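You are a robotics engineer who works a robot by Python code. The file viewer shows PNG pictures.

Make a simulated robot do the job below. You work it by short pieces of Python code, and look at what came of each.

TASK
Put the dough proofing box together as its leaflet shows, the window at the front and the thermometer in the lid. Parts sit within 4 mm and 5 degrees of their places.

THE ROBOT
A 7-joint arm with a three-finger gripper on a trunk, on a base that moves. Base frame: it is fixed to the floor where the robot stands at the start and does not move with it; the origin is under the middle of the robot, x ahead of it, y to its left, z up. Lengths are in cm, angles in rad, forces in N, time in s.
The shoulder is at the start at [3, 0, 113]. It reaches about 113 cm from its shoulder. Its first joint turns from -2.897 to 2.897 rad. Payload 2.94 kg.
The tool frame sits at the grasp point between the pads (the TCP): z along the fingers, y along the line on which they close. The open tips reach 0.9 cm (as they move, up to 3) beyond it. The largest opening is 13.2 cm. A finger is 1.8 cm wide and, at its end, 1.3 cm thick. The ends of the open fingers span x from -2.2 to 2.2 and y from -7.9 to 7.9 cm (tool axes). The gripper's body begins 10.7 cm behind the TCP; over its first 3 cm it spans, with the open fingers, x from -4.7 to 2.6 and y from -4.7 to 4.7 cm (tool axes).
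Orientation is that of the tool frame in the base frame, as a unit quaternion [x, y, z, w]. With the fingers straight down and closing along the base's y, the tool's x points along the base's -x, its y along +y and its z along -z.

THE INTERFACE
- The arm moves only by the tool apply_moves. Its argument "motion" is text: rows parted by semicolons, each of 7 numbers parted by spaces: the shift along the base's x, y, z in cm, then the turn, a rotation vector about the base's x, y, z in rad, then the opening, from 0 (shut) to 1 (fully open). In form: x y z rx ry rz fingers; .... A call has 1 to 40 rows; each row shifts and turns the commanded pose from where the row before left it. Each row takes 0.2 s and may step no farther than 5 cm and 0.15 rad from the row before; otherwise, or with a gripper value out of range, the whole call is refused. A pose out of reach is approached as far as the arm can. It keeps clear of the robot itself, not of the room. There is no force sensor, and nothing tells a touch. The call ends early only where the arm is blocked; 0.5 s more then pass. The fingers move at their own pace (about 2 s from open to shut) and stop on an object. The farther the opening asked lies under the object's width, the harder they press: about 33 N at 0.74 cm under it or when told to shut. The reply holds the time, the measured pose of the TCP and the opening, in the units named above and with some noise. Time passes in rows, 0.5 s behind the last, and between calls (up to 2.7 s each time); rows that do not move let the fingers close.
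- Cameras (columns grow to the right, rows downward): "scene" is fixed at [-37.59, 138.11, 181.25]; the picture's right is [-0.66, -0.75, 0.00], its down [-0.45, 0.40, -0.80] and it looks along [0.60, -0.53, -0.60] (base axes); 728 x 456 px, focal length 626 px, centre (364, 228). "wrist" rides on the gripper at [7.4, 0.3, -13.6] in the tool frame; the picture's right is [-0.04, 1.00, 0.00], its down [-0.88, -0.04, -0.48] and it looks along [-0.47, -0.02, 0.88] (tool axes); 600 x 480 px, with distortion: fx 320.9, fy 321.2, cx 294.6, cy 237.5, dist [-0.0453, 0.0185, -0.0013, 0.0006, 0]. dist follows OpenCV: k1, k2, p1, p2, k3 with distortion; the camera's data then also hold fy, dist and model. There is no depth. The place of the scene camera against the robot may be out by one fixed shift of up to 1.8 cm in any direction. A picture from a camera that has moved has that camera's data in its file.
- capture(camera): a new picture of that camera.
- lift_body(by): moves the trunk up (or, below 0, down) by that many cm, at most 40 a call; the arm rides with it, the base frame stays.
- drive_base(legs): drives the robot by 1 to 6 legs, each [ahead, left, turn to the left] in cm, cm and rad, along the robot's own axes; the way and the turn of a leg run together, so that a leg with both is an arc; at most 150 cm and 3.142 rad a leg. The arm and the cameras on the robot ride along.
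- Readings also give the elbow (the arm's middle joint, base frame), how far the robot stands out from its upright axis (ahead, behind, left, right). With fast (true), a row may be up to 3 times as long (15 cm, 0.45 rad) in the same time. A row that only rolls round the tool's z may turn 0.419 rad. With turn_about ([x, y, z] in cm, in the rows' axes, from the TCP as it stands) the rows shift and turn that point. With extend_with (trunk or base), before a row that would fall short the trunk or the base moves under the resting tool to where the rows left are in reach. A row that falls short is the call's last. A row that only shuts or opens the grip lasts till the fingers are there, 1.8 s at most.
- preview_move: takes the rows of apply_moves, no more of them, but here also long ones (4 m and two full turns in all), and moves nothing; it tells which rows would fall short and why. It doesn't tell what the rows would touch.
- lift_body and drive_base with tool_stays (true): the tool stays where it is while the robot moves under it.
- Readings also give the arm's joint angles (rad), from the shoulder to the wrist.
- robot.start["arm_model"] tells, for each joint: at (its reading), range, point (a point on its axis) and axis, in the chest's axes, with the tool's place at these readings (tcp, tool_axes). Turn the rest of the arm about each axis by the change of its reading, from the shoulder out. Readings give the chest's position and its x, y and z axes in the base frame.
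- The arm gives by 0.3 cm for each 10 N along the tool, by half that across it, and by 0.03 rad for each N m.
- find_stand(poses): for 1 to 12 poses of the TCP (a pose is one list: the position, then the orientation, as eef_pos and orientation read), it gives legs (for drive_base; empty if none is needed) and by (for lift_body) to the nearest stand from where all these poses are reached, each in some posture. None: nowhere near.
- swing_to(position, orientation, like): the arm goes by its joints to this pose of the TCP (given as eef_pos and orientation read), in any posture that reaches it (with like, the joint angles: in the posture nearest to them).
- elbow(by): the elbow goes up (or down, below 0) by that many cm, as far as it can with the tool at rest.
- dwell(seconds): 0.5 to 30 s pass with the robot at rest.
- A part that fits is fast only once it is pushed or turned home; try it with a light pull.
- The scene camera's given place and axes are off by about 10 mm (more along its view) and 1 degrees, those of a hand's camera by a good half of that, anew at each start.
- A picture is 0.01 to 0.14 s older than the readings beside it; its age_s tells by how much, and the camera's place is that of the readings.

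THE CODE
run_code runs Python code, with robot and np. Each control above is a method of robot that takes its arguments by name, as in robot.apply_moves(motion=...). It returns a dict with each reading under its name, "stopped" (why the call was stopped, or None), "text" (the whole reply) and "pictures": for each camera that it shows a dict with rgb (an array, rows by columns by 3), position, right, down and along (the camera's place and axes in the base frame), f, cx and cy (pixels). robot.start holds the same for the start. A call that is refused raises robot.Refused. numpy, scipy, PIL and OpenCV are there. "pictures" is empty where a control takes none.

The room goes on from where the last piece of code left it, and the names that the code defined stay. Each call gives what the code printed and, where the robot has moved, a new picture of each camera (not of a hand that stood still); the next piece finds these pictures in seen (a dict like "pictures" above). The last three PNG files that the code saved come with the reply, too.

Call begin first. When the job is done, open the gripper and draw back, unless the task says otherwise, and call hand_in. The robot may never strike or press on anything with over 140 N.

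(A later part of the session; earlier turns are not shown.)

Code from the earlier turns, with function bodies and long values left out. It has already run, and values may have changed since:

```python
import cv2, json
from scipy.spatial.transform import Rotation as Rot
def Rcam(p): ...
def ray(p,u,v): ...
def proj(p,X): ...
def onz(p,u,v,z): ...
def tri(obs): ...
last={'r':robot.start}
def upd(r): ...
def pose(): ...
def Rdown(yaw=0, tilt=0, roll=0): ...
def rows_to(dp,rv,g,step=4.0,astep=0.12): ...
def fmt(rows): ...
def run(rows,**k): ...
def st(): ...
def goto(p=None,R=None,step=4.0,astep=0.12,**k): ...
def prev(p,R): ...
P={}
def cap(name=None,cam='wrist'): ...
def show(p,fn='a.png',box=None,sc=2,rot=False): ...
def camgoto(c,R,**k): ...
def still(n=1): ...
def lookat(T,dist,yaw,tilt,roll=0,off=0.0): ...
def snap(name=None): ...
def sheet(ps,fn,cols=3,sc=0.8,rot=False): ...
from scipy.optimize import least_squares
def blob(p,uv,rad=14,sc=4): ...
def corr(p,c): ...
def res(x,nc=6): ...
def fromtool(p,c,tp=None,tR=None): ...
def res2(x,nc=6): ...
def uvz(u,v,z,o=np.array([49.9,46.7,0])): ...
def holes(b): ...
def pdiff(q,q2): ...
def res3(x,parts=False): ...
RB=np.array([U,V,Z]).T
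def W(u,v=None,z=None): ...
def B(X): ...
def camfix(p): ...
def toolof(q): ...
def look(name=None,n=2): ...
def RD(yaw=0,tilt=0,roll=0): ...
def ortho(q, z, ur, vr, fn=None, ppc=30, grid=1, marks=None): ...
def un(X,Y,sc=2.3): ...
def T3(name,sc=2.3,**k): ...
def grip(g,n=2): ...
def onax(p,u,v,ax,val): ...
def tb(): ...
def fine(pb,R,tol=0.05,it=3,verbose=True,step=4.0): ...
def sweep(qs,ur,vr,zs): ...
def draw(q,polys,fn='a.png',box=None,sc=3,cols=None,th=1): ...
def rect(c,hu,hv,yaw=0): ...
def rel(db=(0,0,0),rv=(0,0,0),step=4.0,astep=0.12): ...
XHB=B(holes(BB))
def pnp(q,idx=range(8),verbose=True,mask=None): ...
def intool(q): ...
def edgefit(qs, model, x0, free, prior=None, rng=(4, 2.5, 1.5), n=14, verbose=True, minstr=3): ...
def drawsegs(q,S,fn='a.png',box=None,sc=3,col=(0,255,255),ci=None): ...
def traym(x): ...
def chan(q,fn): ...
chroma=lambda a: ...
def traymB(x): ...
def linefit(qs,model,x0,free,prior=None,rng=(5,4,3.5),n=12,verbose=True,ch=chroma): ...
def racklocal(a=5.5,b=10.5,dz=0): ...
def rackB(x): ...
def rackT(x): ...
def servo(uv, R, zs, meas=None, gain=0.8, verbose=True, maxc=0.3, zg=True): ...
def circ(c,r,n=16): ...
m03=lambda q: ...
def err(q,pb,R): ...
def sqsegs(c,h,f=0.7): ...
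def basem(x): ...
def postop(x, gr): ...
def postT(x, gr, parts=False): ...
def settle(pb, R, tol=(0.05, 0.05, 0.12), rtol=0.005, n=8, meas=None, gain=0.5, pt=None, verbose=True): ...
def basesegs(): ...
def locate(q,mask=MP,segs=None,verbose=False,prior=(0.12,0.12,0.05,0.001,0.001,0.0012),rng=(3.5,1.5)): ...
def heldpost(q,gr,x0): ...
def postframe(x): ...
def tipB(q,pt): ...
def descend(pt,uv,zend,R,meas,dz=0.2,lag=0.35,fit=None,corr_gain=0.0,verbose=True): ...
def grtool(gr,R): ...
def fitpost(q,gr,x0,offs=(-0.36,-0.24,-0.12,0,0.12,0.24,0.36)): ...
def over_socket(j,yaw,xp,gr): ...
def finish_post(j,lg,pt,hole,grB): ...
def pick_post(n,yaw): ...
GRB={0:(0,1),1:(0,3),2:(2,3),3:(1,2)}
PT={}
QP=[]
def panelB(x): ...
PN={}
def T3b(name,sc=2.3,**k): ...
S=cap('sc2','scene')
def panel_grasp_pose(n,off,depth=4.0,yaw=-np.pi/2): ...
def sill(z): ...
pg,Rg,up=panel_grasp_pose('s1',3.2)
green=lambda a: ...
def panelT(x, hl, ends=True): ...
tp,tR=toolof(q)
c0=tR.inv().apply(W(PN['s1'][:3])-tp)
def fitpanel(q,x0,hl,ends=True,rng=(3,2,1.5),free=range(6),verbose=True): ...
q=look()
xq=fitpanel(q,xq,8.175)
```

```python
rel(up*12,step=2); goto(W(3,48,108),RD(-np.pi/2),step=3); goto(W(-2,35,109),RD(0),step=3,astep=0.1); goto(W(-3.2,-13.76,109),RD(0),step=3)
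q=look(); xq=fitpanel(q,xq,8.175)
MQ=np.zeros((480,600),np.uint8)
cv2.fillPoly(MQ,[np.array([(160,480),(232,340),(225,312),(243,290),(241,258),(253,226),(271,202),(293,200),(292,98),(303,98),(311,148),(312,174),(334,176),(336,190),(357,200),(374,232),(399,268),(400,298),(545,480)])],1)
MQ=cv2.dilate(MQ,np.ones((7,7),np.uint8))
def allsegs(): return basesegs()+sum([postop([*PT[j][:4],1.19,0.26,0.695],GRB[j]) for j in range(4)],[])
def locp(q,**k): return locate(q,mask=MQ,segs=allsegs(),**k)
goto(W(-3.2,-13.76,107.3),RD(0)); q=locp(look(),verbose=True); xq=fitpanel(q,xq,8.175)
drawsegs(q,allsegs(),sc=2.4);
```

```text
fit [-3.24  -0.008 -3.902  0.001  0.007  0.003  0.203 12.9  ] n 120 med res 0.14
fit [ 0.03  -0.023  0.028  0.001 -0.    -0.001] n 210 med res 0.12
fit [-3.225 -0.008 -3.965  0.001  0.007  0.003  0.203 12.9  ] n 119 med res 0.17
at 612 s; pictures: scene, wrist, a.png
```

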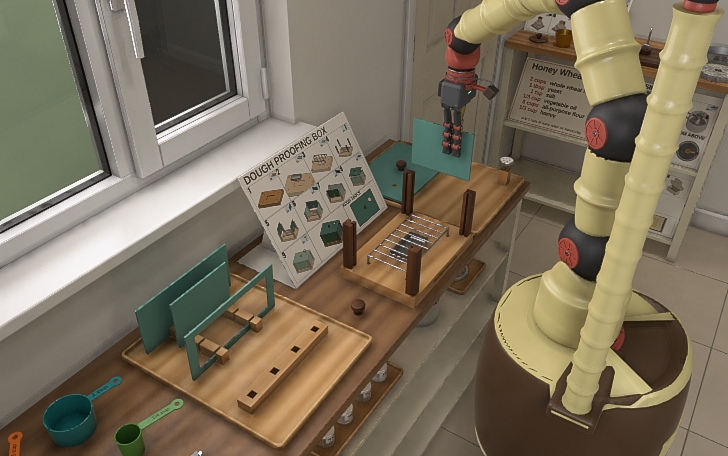

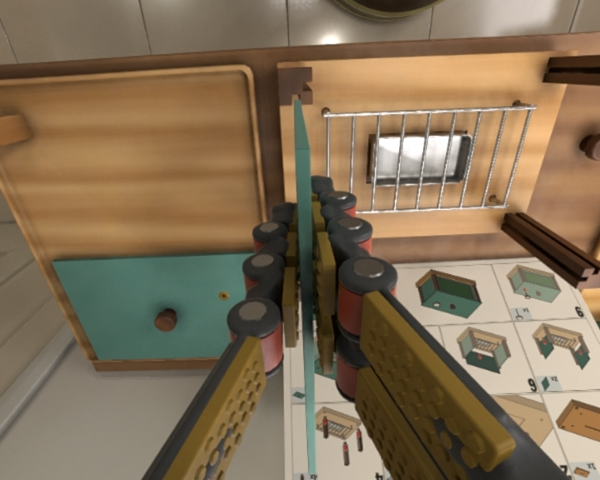

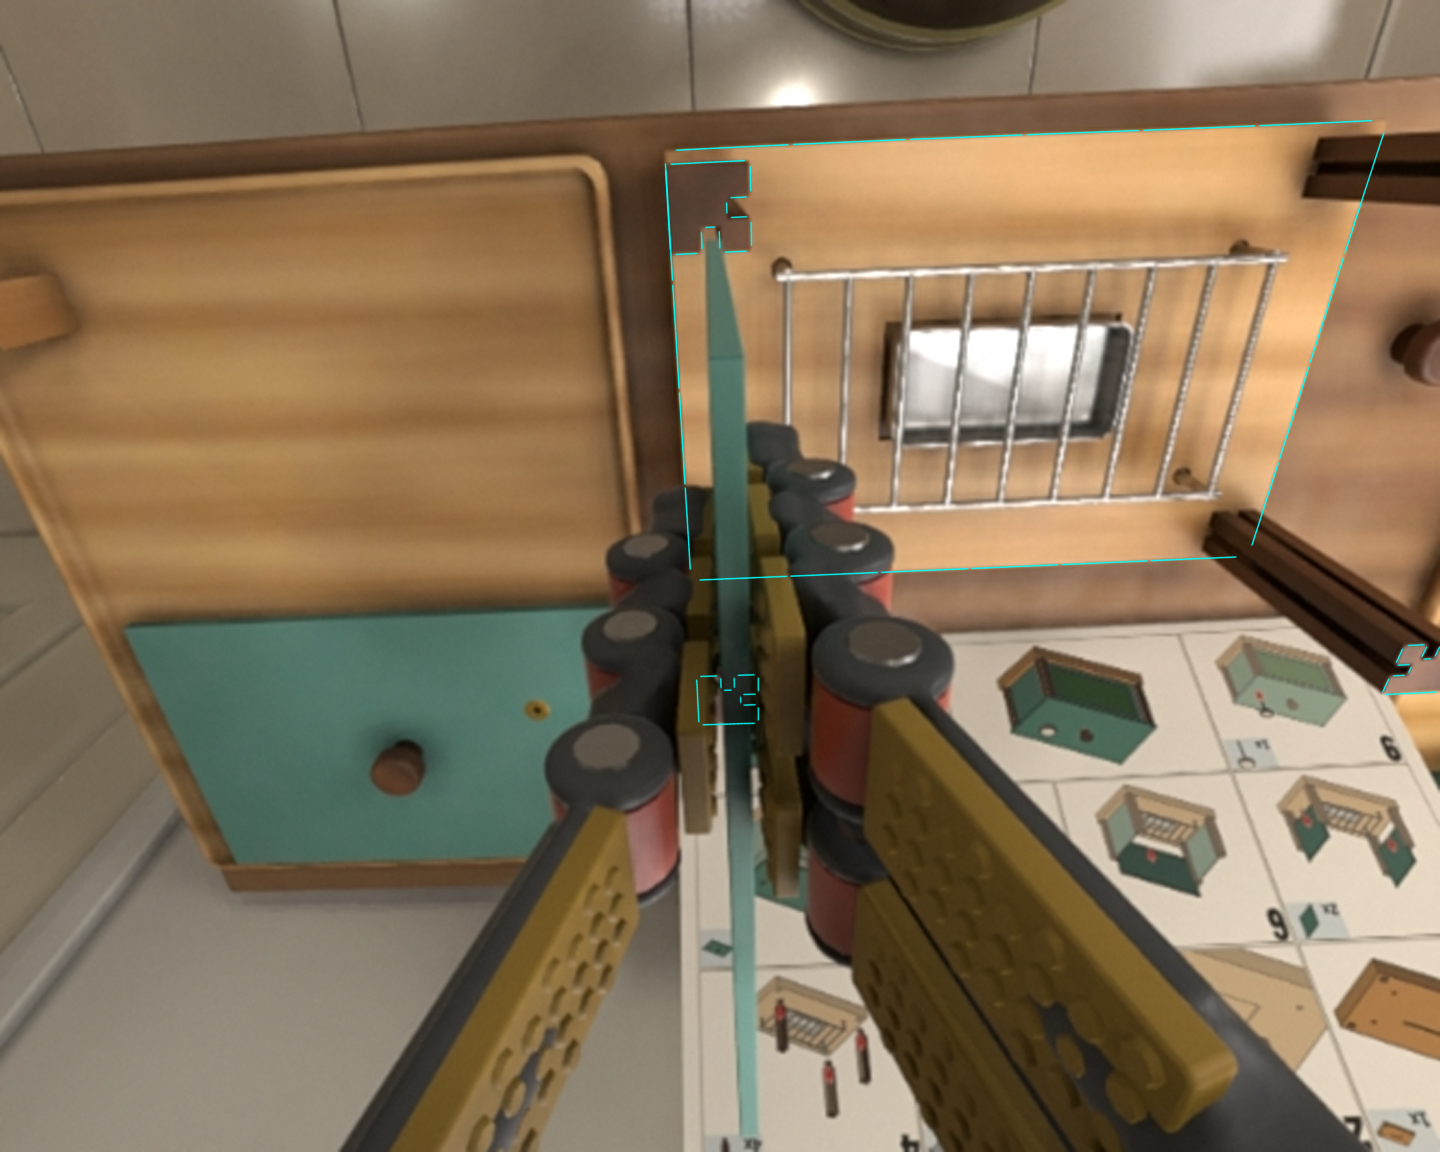

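```python
def corners(q,x,hl):
    tp,tR=toolof(q); R=Rot.from_rotvec(x[3:6])
    return B(tp+tR.apply(x[:3]+R.apply([[hl,0,x[7]],[-hl,0,x[7]],[0,0,0]])))
def trunk(by):
    r=upd(robot.lift_body(by=float(by))); return r
def look0():
    return camfix(snap())
print(corners(q,xq,8.175).ravel(),last['r']['joint angles'])
for by in(-0.5,-0.3,-0.2,-0.1,-0.5):
    r=trunk(by); q=locp(look0()); print(by,r['t'],corners(q,xq,8.175).ravel(),r['joint angles'],r['chest position'],r['trunk travel left (down, up)'])
q=locp(look()); print(corners(q,xq,8.175).ravel(),last['r']['joint angles'])
xq=fitpanel(q,xq,8.175)
```

```text
[ -8.194 -13.719  98.392   8.156 -13.771  98.273   0.074 -13.746 111.232] [0.637, 0.042, 0.447, 1.665, 0.003, 0.986, -0.614]
-0.5 612.4 [ -8.16  -13.75   97.896   8.19  -13.795  97.792   0.097 -13.769 110.743] [0.637, 0.042, 0.445, 1.663, 0.003, 0.986, -0.616] [-1.24, 49.61, 112.93] [-18.9, 35.1]
-0.3 613.2 [ -8.16  -13.773  97.628   8.19  -13.822  97.514   0.105 -13.785 110.471] [0.637, 0.042, 0.445, 1.663, 0.003, 0.986, -0.616] [-1.09, 49.85, 112.57] [-18.6, 35.4]
-0.2 613.9 [ -8.257 -13.765  97.396   8.093 -13.812  97.275   0.013 -13.791 110.235] [0.639, 0.04, 0.447, 1.665, 0.003, 0.986, -0.616] [-1.34, 49.81, 112.29] [-18.4, 35.6]
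-0.1 614.6 [ -8.215 -13.712  97.33    8.134 -13.76   97.219   0.047 -13.728 110.174] [0.637, 0.04, 0.447, 1.665, 0.002, 0.988, -0.614] [-1.26, 49.79, 112.15] [-18.3, 35.7]
-0.5 615.5 [ -8.231 -13.797  96.844   8.119 -13.848  96.739   0.027 -13.825 109.691] [0.637, 0.04, 0.447, 1.663, 0.003, 0.986, -0.616] [-1.25, 49.73, 111.61] [-17.8, 36.2]
[ -8.223 -13.753  96.827   8.127 -13.806  96.706   0.048 -13.79  109.666] [0.637, 0.04, 0.447, 1.663, 0.003, 0.986, -0.616]
fit [-3.239 -0.006 -3.911  0.001  0.007  0.003  0.203 12.9  ] n 115 med res 0.16
at 616 s; pictures: scene, wrist
```

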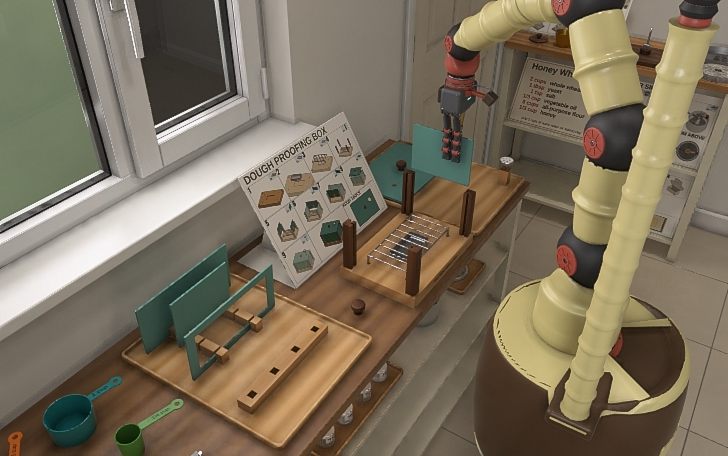

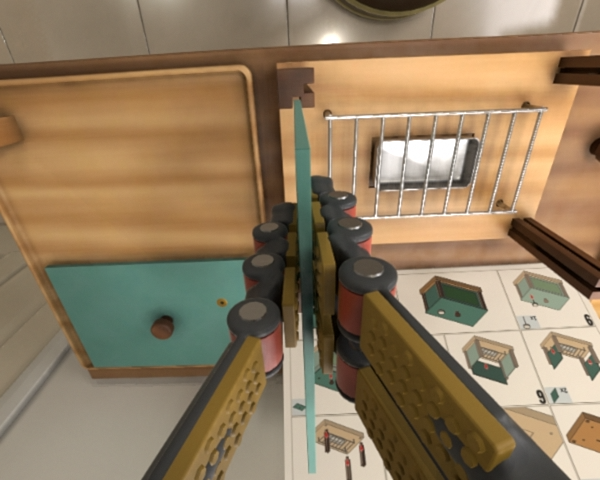

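```python
def panel_err(q,x,hl,A,Bp):
    # A,Bp: targets of the near and far lower corners (box frame). errors along, across, up; and the lean
    c=corners(q,x,hl); d=np.array(Bp,float)-A; d[2]=0; d/=np.linalg.norm(d); n=np.cross([0,0,1],d); F=np.array([d,n,[0,0,1]])
    e0=F@(c[0]-A); e1=F@(c[1]-Bp); lean=(c[2]-(c[0]+c[1])/2)@n/x[7]
    return e0,e1,lean,F,c
def align(x,hl,A,Bp,meas,n=16,tolc=0.025,tola=0.06,tolz=0.08,toll=0.008,gain=0.5,hold_near=False,verbose=True):
    A=np.array(A,float);Bp=np.array(Bp,float)
    for i in range(n+1):
        q=meas(look()); e0,e1,lean,F,c=panel_err(q,x,hl,A,Bp)
        ok=(hold_near or abs(e0[1])<tolc) and abs(e1[1])<tolc and abs(e0[0])<tola and abs(e0[2])<tolz and abs(e1[2])<tolz*1.3 and abs(lean)<toll
        if verbose and (ok or i==n or verbose>1): print('align',i,'near',e0,'far',e1,'lean %.4f'%lean)
        if ok or i==n: break
        yaw=-(e1[1]-e0[1])/(2*hl); pit=(e1[2]-e0[2])/(2*hl); rol=lean
        if abs(e1[1]-e0[1])<tolc: yaw=0
        if abs(e1[2]-e0[2])<tolz: pit=0
        if abs(lean)<toll*0.6: rol=0
        g=1.0 if max(abs(pit),abs(yaw),abs(rol))>0.012 or np.abs(e0).max()>0.3 else gain
        rv=np.array([rol,pit,yaw])@F*g; em=(e0+e1)/2; em[0]=e0[0]; dp=-em@F*g
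        mid=(c[0]+c[1])/2; dp=dp+np.cross(rv,B(toolof(q)[0])-mid)
        rel(dp,rv,step=0.5,astep=0.02)
    return q,ok
ZT=95.35
A=np.array([-8.18,PT[0][1],ZT+0.8]); Bp=np.array([8.17,PT[3][1],ZT+1.15])
q,ok=align(xq,8.175,A,Bp,locp,n=6,tolc=0.06,tolz=0.12)
xq=fitpanel(q,xq,8.175)
A[2]=ZT+0.25; Bp[2]=ZT+0.6
q,ok=align(xq,8.175,A,Bp,locp,verbose=2)
tp,tR=toolof(q)
draw(q,[B(np.array(s_[:2])) for s_ in allsegs()]+[B(tp+tR.apply(np.array(s_[:2]))) for s_ in panelT(xq,8.175)],box=(262,60,332,130),sc=14);
```

```text
align 4 near [-0.011 -0.027 -0.051] far [-0.014 -0.055 -0.049] lean -0.0017
fit [-3.238 -0.006 -3.913  0.002  0.008  0.003  0.203 12.9  ] n 122 med res 0.13
align 0 near [-0.016 -0.042  0.498] far [-0.02  -0.071  0.495] lean -0.0006
align 1 near [-0.015  0.029  0.121] far [-0.019  0.     0.121] lean -0.0000
align 2 near [-0.032 -0.042  0.013] far [-0.036 -0.066  0.01 ] lean -0.0001
align 3 near [ 0.104  0.071 -0.097] far [ 0.101  0.043 -0.102] lean -0.0005
align 4 near [ 0.08  -0.011  0.031] far [ 0.077 -0.033  0.03 ] lean -0.0001
align 5 near [ 0.051 -0.076  0.055] far [ 0.047 -0.094  0.061] lean 0.0006
align 6 near [ 0.054 -0.017  0.025] far [ 0.05  -0.048  0.021] lean -0.0005
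align 7 near [ 0.054 -0.014  0.029] far [ 0.051 -0.049  0.023] lean -0.0005
align 8 near [-0.022 -0.009  0.034] far [-0.025 -0.034  0.029] lean -0.0003
align 9 near [ 0.025 -0.024  0.044] far [ 0.021 -0.051  0.043] lean -0.0003
align 10 near [ 0.028 -0.024  0.027] far [ 0.025 -0.052  0.027] lean -0.0006
align 11 near [-0.05  -0.016 -0.06 ] far [-0.053 -0.038 -0.057] lean -0.0002
align 12 near [-0.048  0.05  -0.056] far [-0.052  0.032 -0.053] lean -0.0001
align 13 near [-0.048  0.054 -0.057] far [-0.052  0.035 -0.054] lean -0.0001
align 14 near [-0.048  0.055 -0.056] far [-0.052  0.035 -0.054] lean -0.0001
align 15 near [0.008 0.034 0.056] far [0.005 0.01  0.052] lean -0.0001
align 16 near [0.009 0.099 0.074] far [0.005 0.07  0.065] lean -0.0000
at 636 s; pictures: scene, wrist, a.png
```

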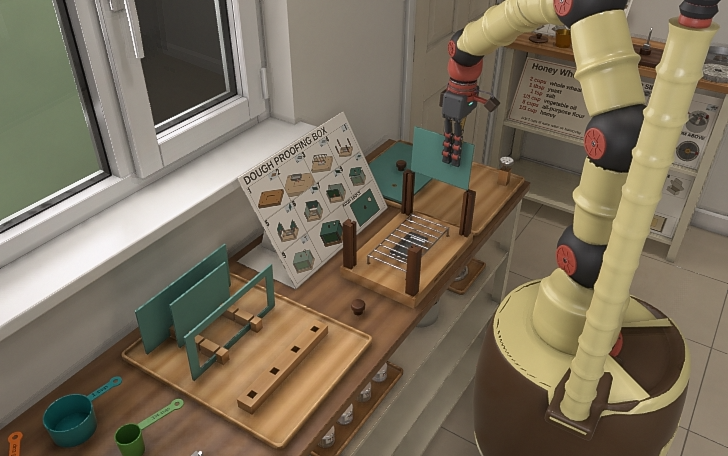

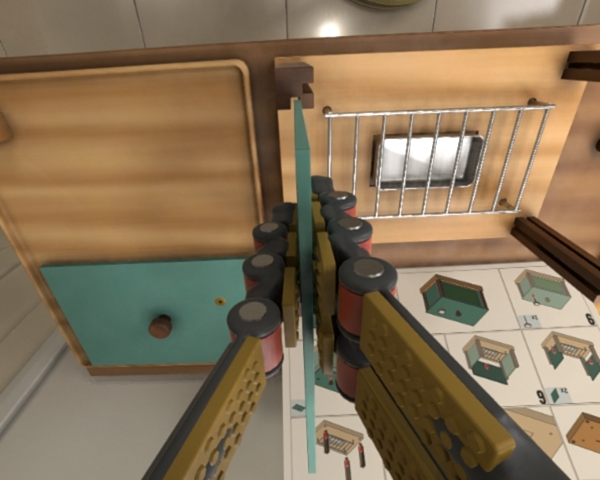

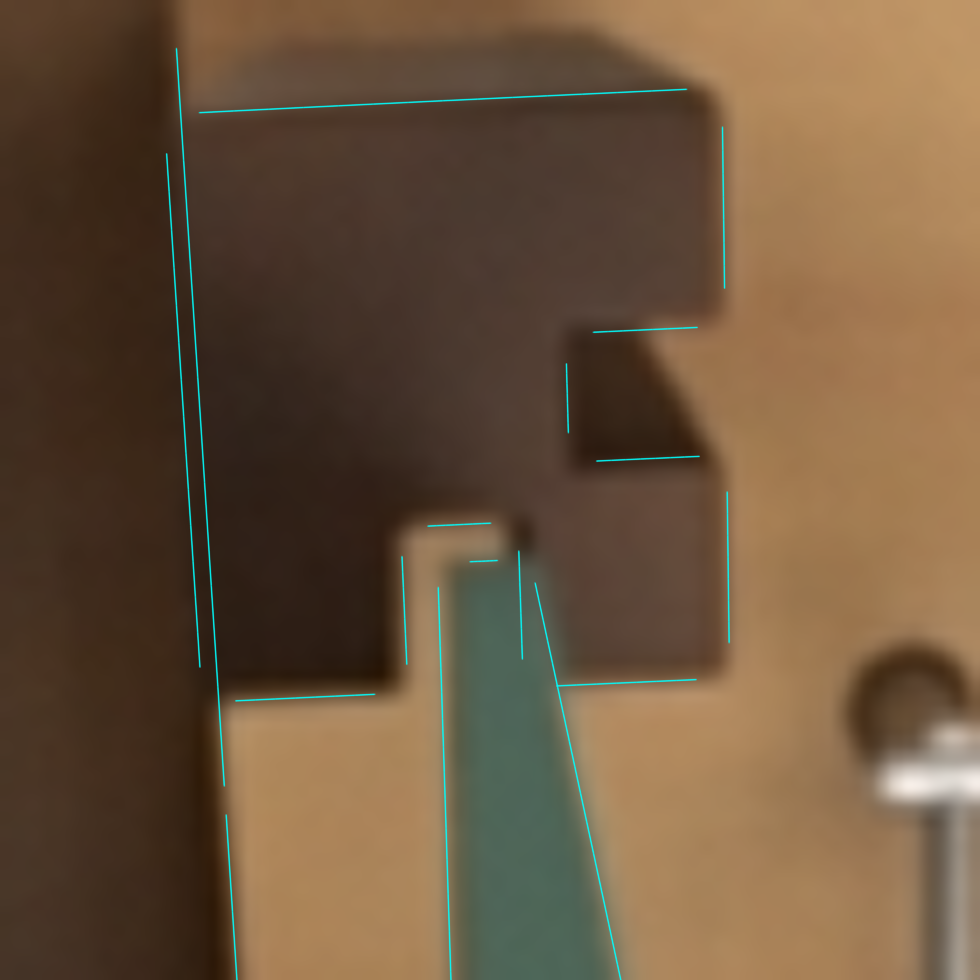

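```python
def view(q,x,hl,box=(262,60,332,130),sc=12,fn='a.png',ends=True):
    tp,tR=toolof(q)
    return draw(q,[B(np.array(s_[:2])) for s_ in allsegs()]+[B(tp+tR.apply(np.array(s_[:2]))) for s_ in panelT(x,hl,ends)],fn,box=box,sc=sc)
def report(x,hl,A,Bp,meas,ends=True,tag=''):
    q=meas(look0()); x2=fitpanel(q,x,hl,ends,verbose=False,rng=(3,1.5))
    A0=np.array([A[0],A[1],ZT]);B0=np.array([Bp[0],Bp[1],ZT])
    e0,e1,lean,F,c=panel_err(q,x2,hl,A0,B0); print(tag,'near',e0,'far',e1,'lean %.4f'%lean,'hand',x2[:6],'tcp z %.2f'%B(toolof(q)[0])[2]); return q,x2,e0,e1
q,ok=align(xq,8.175,A,Bp,locp,verbose=2,gain=0.35,tolc=0.033,tola=0.07,tolz=0.1)
if ok:
    trunk(-0.45); q,x2,e0,e1=report(xq,8.175,A,Bp,locp)
view(q,xq,8.175);
```

```text
align 0 near [0.008 0.102 0.075] far [0.004 0.072 0.068] lean 0.0001
align 1 near [0.035 0.011 0.087] far [ 0.031 -0.018  0.083] lean 0.0001
 near [-0.126 -0.024 -0.013] far [-0.127 -0.047  0.217] lean 0.0025 hand [-3.206 -0.004 -3.985  0.005  0.015  0.003] tcp z 104.27
at 639 s; pictures: scene, wrist, a.png
```

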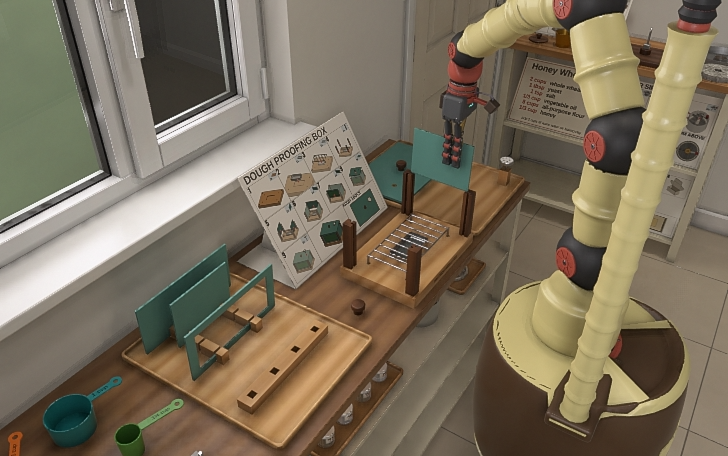

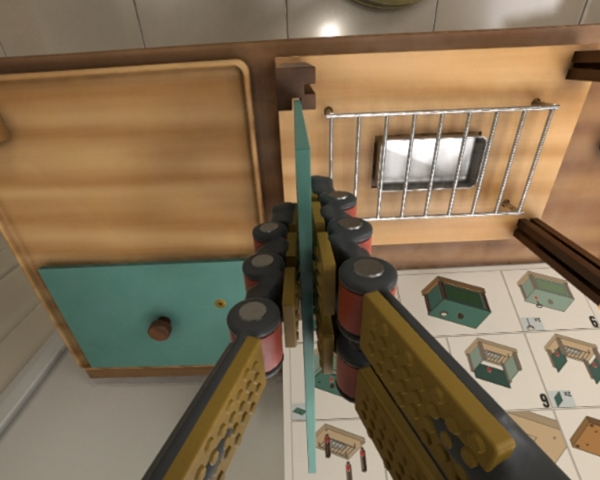

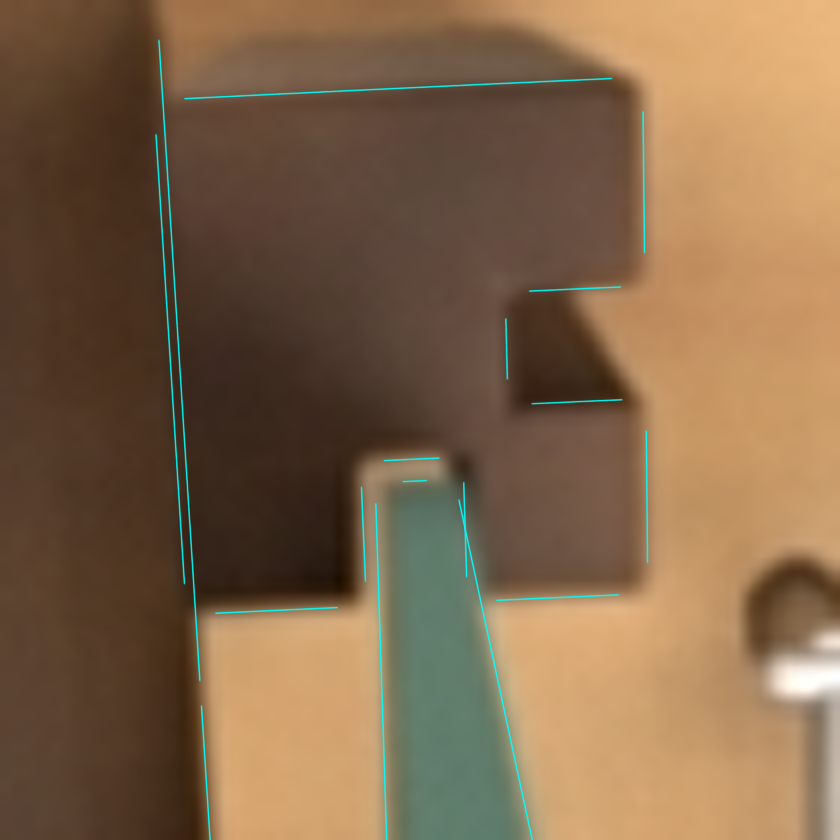

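```python
def slip(q,x,hl,ends=True):
    # top face only: robust against what lies behind the lower corner
    m=lambda y:panelT(y,hl,ends)[:18 if ends else 17]
    y=edgefit([intool(q)],m,x,[0,1,4,5],prior=[0.3,0.3,0.02,0.02],rng=(3,1.5),n=5,verbose=False,minstr=4)
    return (y-x)[[0,1,4,5]]
def report(x,hl,A,Bp,meas,ends=True,tag=''):
    q=meas(look0()); A0=np.array([A[0],A[1],ZT]);B0=np.array([Bp[0],Bp[1],ZT])
    e0,e1,lean,F,c=panel_err(q,x,hl,A0,B0); s_=slip(q,x,hl,ends); print(tag,'near',e0,'far',e1,'lean %.4f'%lean,'slip x,y,pitch,yaw',s_); return q,s_,e0,e1
q,s_,e0,e1=report(xq,8.175,A,Bp,locp)
if abs(e1[1])<0.04:
    trunk(-0.5); q,s_,e0,e1=report(xq,8.175,A,Bp,locp)
view(q,xq,8.175);
```

```text
near [ 0.011  0.012 -0.146] far [ 0.007 -0.01   0.211] lean -0.0005 slip x,y,pitch,yaw [0.    0.002 0.    0.   ]
 near [ 0.028 -0.026 -0.633] far [ 0.024 -0.055 -0.287] lean -0.0003 slip x,y,pitch,yaw [-0.004  0.004 -0.002 -0.   ]
at 640 s; pictures: scene, wrist, a.png
```

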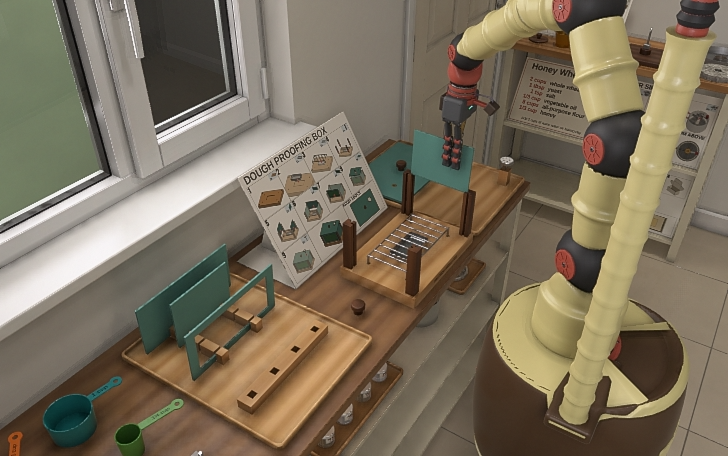

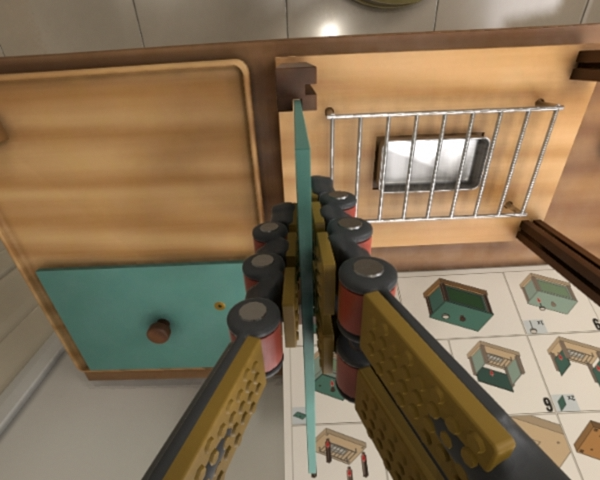

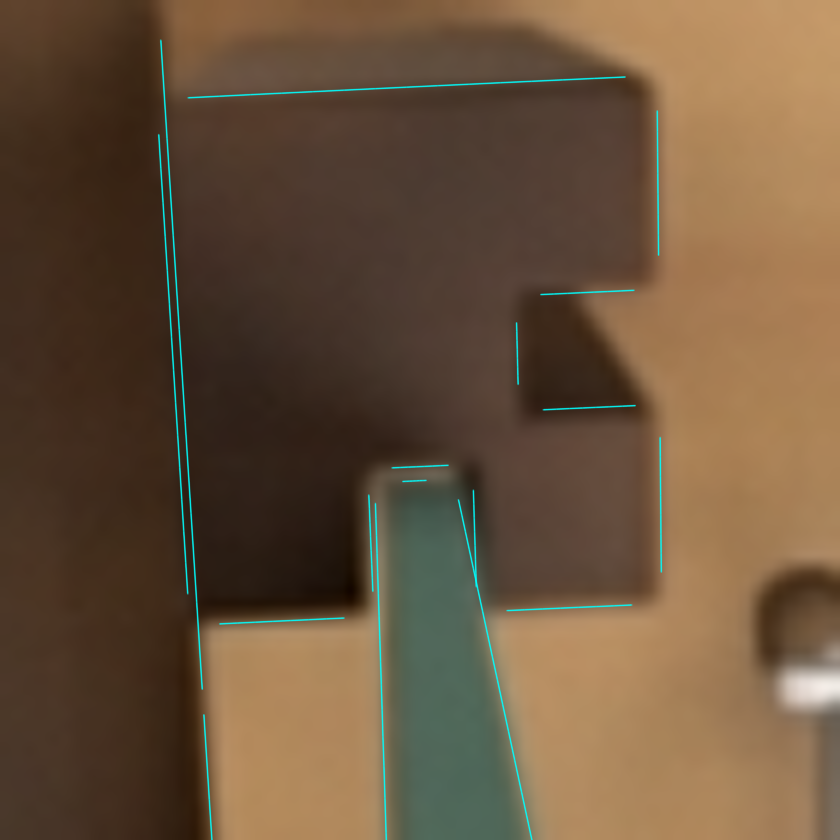

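```python
def slide_down(x,hl,A,Bp,meas,ends=True,zstop=-12.4,step=1.2):
    A0=np.array([A[0],A[1],ZT]);B0=np.array([Bp[0],Bp[1],ZT])
    q=meas(look(n=1)); e0,e1,lean,F,c=panel_err(q,x,hl,A0,B0); zc=(e0[2]+e1[2])/2; k=0
    while zc>zstop+0.01:
        d=min(0.5 if k<2 else step,zc-zstop); k+=1
        pit=(e1[2]-e0[2])/(2*hl); yaw=-(e1[1]-e0[1])/(2*hl)
        rv=np.array([lean*0.5*(abs(lean)>0.003),pit*(0.8 if abs(pit)>0.008 else 0.4)*(abs(pit)>0.003),yaw*0.5*(abs(yaw)>0.003)])@F
        em=(e0+e1)/2; dp=np.array([-em[0]*0.4,-em[1]*0.4,-d])@F
        dp=dp+np.cross(rv,B(toolof(q)[0])-(c[0]+c[1])/2)
        r=rel(dp,rv,step=0.4,astep=0.01); zc-=d
        q=meas(look(n=1)); e0,e1,lean,F,c=panel_err(q,x,hl,A0,B0); s_=slip(q,x,hl,ends); lag=(e0[2]+e1[2])/2-zc
        print('cmd %.2f'%zc,'near',e0,'far',e1,'lean %.4f'%lean,'slip',s_)
        if lag>0.35 or abs(s_[2])>0.012 or abs(s_[0])>0.15 or r.get('stopped'): print('HALT lag',lag); return q,False
    return q,True
trunk(-0.5); q,s_,e0,e1=report(xq,8.175,A,Bp,locp)
if e1[2]<-0.65 and abs(s_[2])<0.008:
    q,ok=slide_down(xq,8.175,A,Bp,locp)
```

```text
near [ 0.065  0.007 -1.222] far [ 0.061 -0.009 -0.87 ] lean -0.0001 slip x,y,pitch,yaw [-0.002  0.004 -0.002 -0.   ]
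cmd -1.43 near [ 0.069  0.032 -1.592] far [ 0.069  0.07  -1.456] lean 0.0054 slip [-0.001  0.004 -0.001 -0.   ]
cmd -1.93 near [ 0.028  0.044 -1.97 ] far [ 0.028  0.069 -1.945] lean -0.0028 slip [-0.001  0.005 -0.001  0.   ]
cmd -3.13 near [-0.048 -0.068 -3.171] far [-0.048 -0.03  -3.17 ] lean -0.0029 slip [-0.011  0.004 -0.006  0.   ]
cmd -4.33 near [ 0.023  0.044 -4.42 ] far [ 0.023  0.073 -4.398] lean -0.0037 slip [0.002 0.008 0.    0.   ]
cmd -5.53 near [-0.048  0.05  -5.607] far [-0.048  0.094 -5.634] lean -0.0030 slip [ 0.002  0.014  0.    -0.   ]
cmd -6.73 near [ 0.044 -0.07  -6.764] far [ 0.044 -0.035 -6.728] lean -0.0006 slip [ 0.001  0.012 -0.001 -0.001]
cmd -7.93 near [-0.039 -0.184 -7.967] far [-0.039 -0.144 -7.94 ] lean -0.0033 slip [ 0.003  0.012  0.    -0.001]
cmd -9.13 near [ 0.092  0.038 -9.241] far [ 0.092  0.066 -9.197] lean -0.0026 slip [-0.015  0.016 -0.01  -0.001]
cmd -10.33 near [ -0.023  -0.051 -10.378] far [ -0.023  -0.018 -10.349] lean -0.0051 slip [ 0.006  0.017 -0.001 -0.001]
cmd -11.53 near [ -0.008  -0.049 -11.642] far [ -0.008  -0.021 -11.574] lean 0.0024 slip [ 0.017  0.019 -0.002 -0.001]
cmd -12.40 near [  0.003   0.037 -12.469] far [  0.003   0.059 -12.419] lean 0.0020 slip [ 0.029  0.017 -0.003 -0.001]
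at 655 s; pictures: scene, wrist
```

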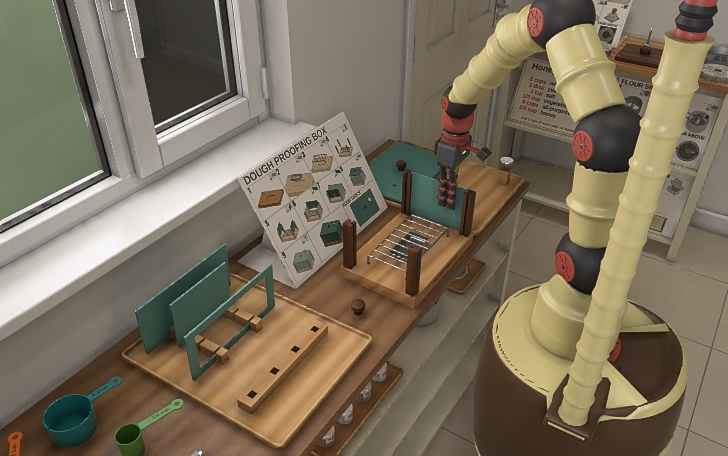

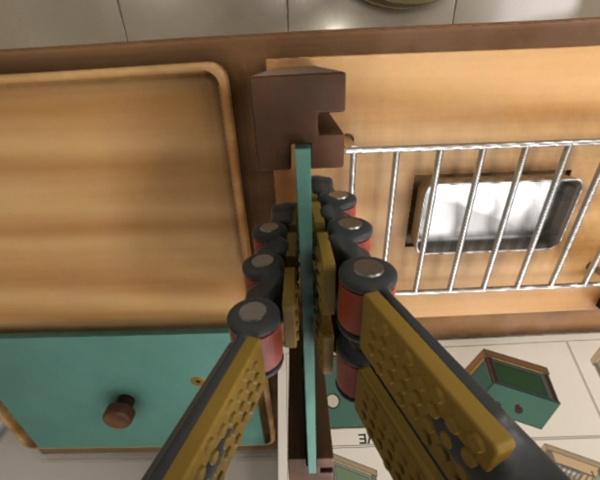

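```python
def bottom_out(x,hl,A,Bp,meas,ends=True):
    q,s_,e0,e1=report(x,hl,A,Bp,meas,ends,'start'); zc=(e0[2]+e1[2])/2
    for i in range(7):
        rel((0,0,-0.2)); zc-=0.2; still(1); q,s_,e0,e1=report(x,hl,A,Bp,meas,ends,'cmd %.2f'%zc); lag=(e0[2]+e1[2])/2-zc
        if lag>0.3: break
    rel((0,0,lag-0.08)); return q
q=bottom_out(xq,8.175,A,Bp,locp)
grip(2.2/13.2,3); q=look('s1c'); show(q,'a.png',box=(200,40,420,480),sc=3); rel((0,0,10),step=1.5)
```

```text
start near [  0.003   0.036 -12.467] far [  0.003   0.059 -12.418] lean 0.0020 slip x,y,pitch,yaw [ 0.028  0.017 -0.003 -0.001]
cmd -12.64 near [ -0.036  -0.019 -12.659] far [ -0.036   0.012 -12.628] lean 0.0014 slip x,y,pitch,yaw [ 0.028  0.018 -0.003 -0.001]
cmd -12.84 near [  0.021  -0.041 -12.87 ] far [  0.021  -0.005 -12.822] lean 0.0023 slip x,y,pitch,yaw [ 0.033  0.018 -0.001 -0.001]
cmd -13.04 near [ -0.044  -0.013 -12.939] far [ -0.044   0.033 -12.948] lean 0.0041 slip x,y,pitch,yaw [ 0.02   0.025 -0.003 -0.001]
cmd -13.24 near [ -0.045  -0.02  -12.942] far [ -0.045   0.006 -12.962] lean 0.0054 slip x,y,pitch,yaw [ 0.021  0.028 -0.003 -0.001]
cmd -13.44 near [ -0.044  -0.023 -12.939] far [ -0.044   0.005 -12.959] lean 0.0040 slip x,y,pitch,yaw [ 0.021  0.017 -0.003 -0.001]
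at 663 s; pictures: scene, wrist, a.png
```

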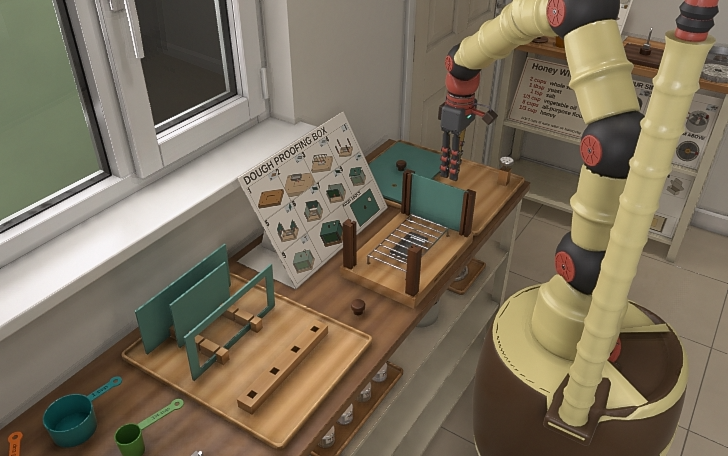

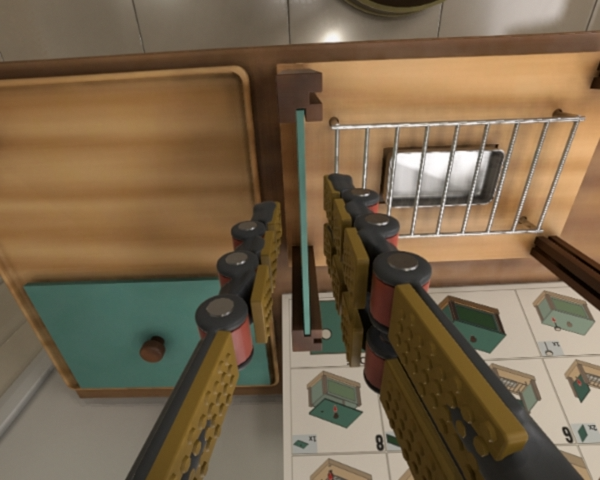

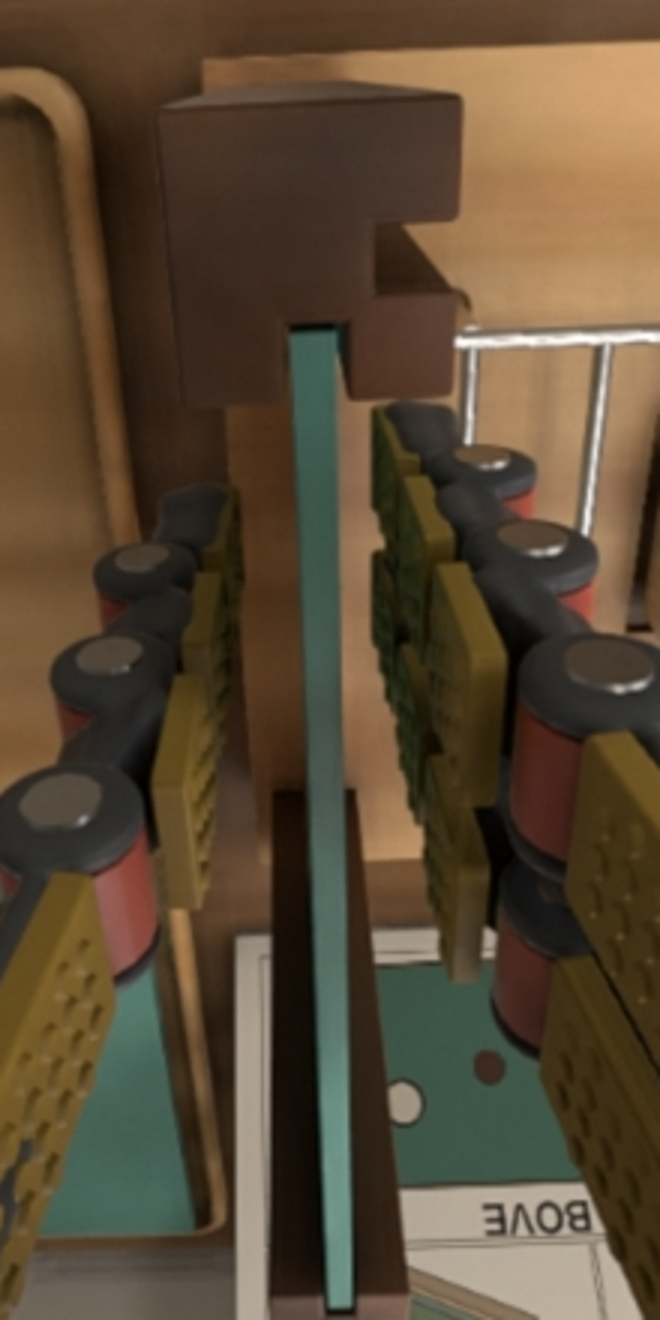

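```python
S=cap('sc3','scene')
pts=[(XHB[0],(465,234)),(XHB[1],(412,292.5)),(XHB[2],(350,265.5)),(XHB[3],(407,213)),([-0.1,23.43,81.35],(358,304)),([15.44,59.5,92.65],(185.5,337)),([16.2,33.2,92.65],(271.5,264.5)),([28.9,59.9,92.7],(135.5,310.5)),([29.66,33.6,92.7],(225,244)),([-5.23,-47.65,87.54],(506.5,159.5)),([23.25,-34.78,83.3],(401.3,163))]
fs=least_squares(lambda c:np.r_[(proj(corr(S,c),W(np.array([p[0] for p in pts])))-np.array([p[1] for p in pts])).ravel(),c[:3]/2,c[3:]/0.02],np.zeros(6))
CS=fs.x; print(CS,np.abs(fs.fun[:-6]).max())
show(P['s1'],'a.png',box=(0,100,340,360),sc=4)
show(QP[0],'b.png',box=(400,0,600,480),sc=2.5)
```

```text
[-1.162  0.663  0.862  0.01   0.    -0.004] 0.7348778146841255
at 663 s; pictures: a.png, b.png
```

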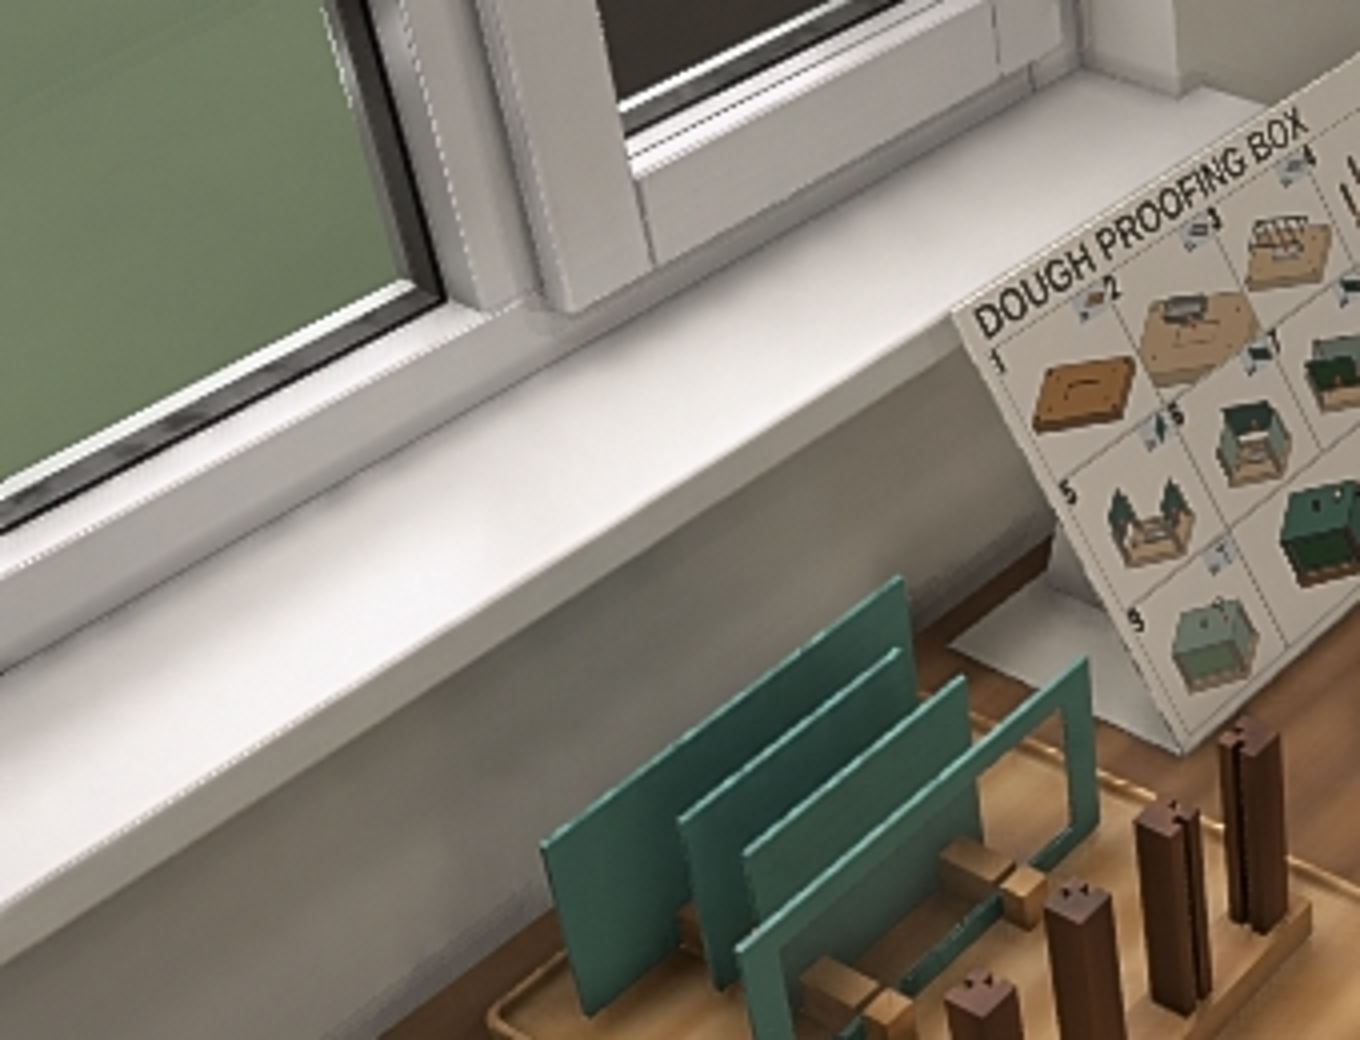

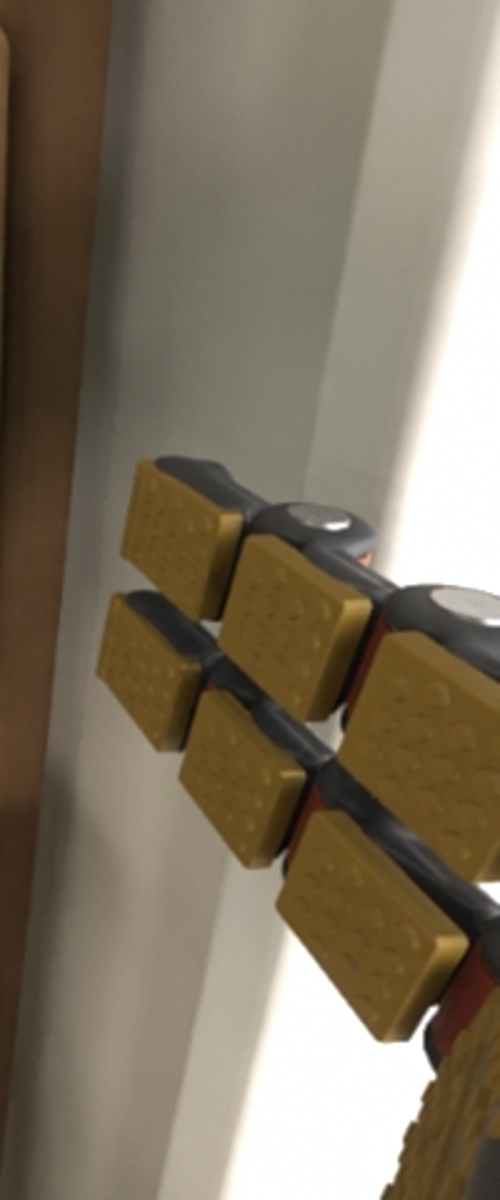

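```python
Sc=corr(S,CS)
for z in(98,100,101,102,103,104):
    print(z,[B(onz(Sc,x/4,100+y/4,z))[:2].round(1) for x,y in((0,910),(500,595),(950,310))],[B(onz(QP[0],400+x/2.5,y/2.5,z))[:2].round(1) for x,y in((495,30),(400,480),(222,1190))])
print('counter back edge',B(onz(QP[0],400+108/2.5,10,79)),B(onz(QP[0],400+5/2.5,470,79)))
```

```text
98 [array([40.6, 79.8]), array([40.8, 51.6]), array([41. , 16.6])] [array([38.6, 57.6]), array([38.8, 48.1]), array([38.7, 22.2])]
100 [array([38.2, 80.5]), array([38.3, 53. ]), array([38.6, 18.9])] [array([36.9, 57.1]), array([37.1, 48.6]), array([37.1, 25.3])]
101 [array([37. , 80.9]), array([37.1, 53.7]), array([37.3, 20.1])] [array([36.1, 56.9]), array([36.3, 48.8]), array([36.2, 26.9])]
102 [array([35.7, 81.3]), array([35.9, 54.5]), array([36.1, 21.2])] [array([35.2, 56.6]), array([35.4, 49.1]), array([35.4, 28.5])]
103 [array([34.5, 81.7]), array([34.6, 55.2]), array([34.9, 22.4])] [array([34.4, 56.4]), array([34.6, 49.3]), array([34.5, 30.1])]
104 [array([33.3, 82.1]), array([33.4, 55.9]), array([33.6, 23.5])] [array([33.6, 56.1]), array([33.8, 49.6]), array([33.7, 31.6])]
counter back edge [38.257 63.303 79.   ] [38.971 -5.19  79.   ]
at 663 s; pictures: none, as the robot has not moved
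```

```python
def pick_panel(n,off,hl,ends,depth=4.0,yaw=-np.pi/2):
    pg,Rg,up=panel_grasp_pose(n,off,depth,yaw); sgn=-1 if yaw<0 else 1
    goto(W(pg+up*(depth+10)),Rg); P[n+'h']=look(); q=settle(pg+up*(depth+4.5),Rg,tol=(0.15,0.2,0.3),rtol=0.008,n=3); P[n+'a']=q
    x=edgefit([q],lambda x:[s_[:3] for s_ in panelB(x)][:4]+[s_[:3] for s_ in panelB(x)][5:9],PN[n],[0,3],rng=(4,2),n=6); assert abs(x[0]-PN[n][0])<0.25
    grip(1.8/13.2); goto(W(pg),Rg,step=1.2); q=settle(pg,Rg,tol=(0.08,0.15,0.15),rtol=0.006); P[n+'b']=q
    tp,tR=toolof(q); c0=tR.inv().apply(W(PN[n][:3])-tp); print(c0)
    xq=fitpanel(q,[*c0,0,0,0,0.203,12.9],hl,ends,rng=(5,3,1.5))
    assert abs(xq[1])<0.2
    print(grip(0.8/13.2,2),grip(0,3)); q=look(); xq[1]=0; xq=fitpanel(q,xq,hl,ends,rng=(5,3,1.5))
    rel(up*2,step=0.4); q=look(); xq=fitpanel(q,xq,hl,ends,rng=(5,3,1.5))
    rel(up*3,step=0.8); q=look(); xq=fitpanel(q,xq,hl,ends); print(last['r']['opening'])
    drawsegs(intool(q),panelT(xq,hl,ends),box=(200,0,420,480),sc=3)
    return xq,up
rel((0,0,5)); goto(W(0,35,107),RD(-0.8)); goto(W(18,49,107),RD(-np.pi/2))
xq,up=pick_panel('s2',3.2,8.175,True)
```

```text
settle it 3 err [-0.032 -0.158  0.643] rot [-0.001 -0.005 -0.002]
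fit [24.797 46.681 92.72   0.03  -0.035  8.181  0.208 13.   ] n 42 med res 0.19
settle it 1 err [-0.049  0.095  0.099] rot [ 0.     0.003 -0.001]
[-3.296  0.036 -3.9  ]
fit [-3.289 -0.062 -3.847  0.001 -0.002 -0.002  0.203 12.9  ] n 125 med res 0.13
0.78 0.41
fit [-3.178  0.042 -4.397  0.01  -0.009  0.001  0.203 12.9  ] n 110 med res 0.34
fit [-3.207  0.041 -4.275  0.009 -0.009  0.001  0.203 12.9  ] n 107 med res 0.26
fit [-3.226  0.04  -4.18   0.007 -0.008  0.     0.203 12.9  ] n 109 med res 0.3
0.41
at 688 s; pictures: scene, wrist, a.png
```

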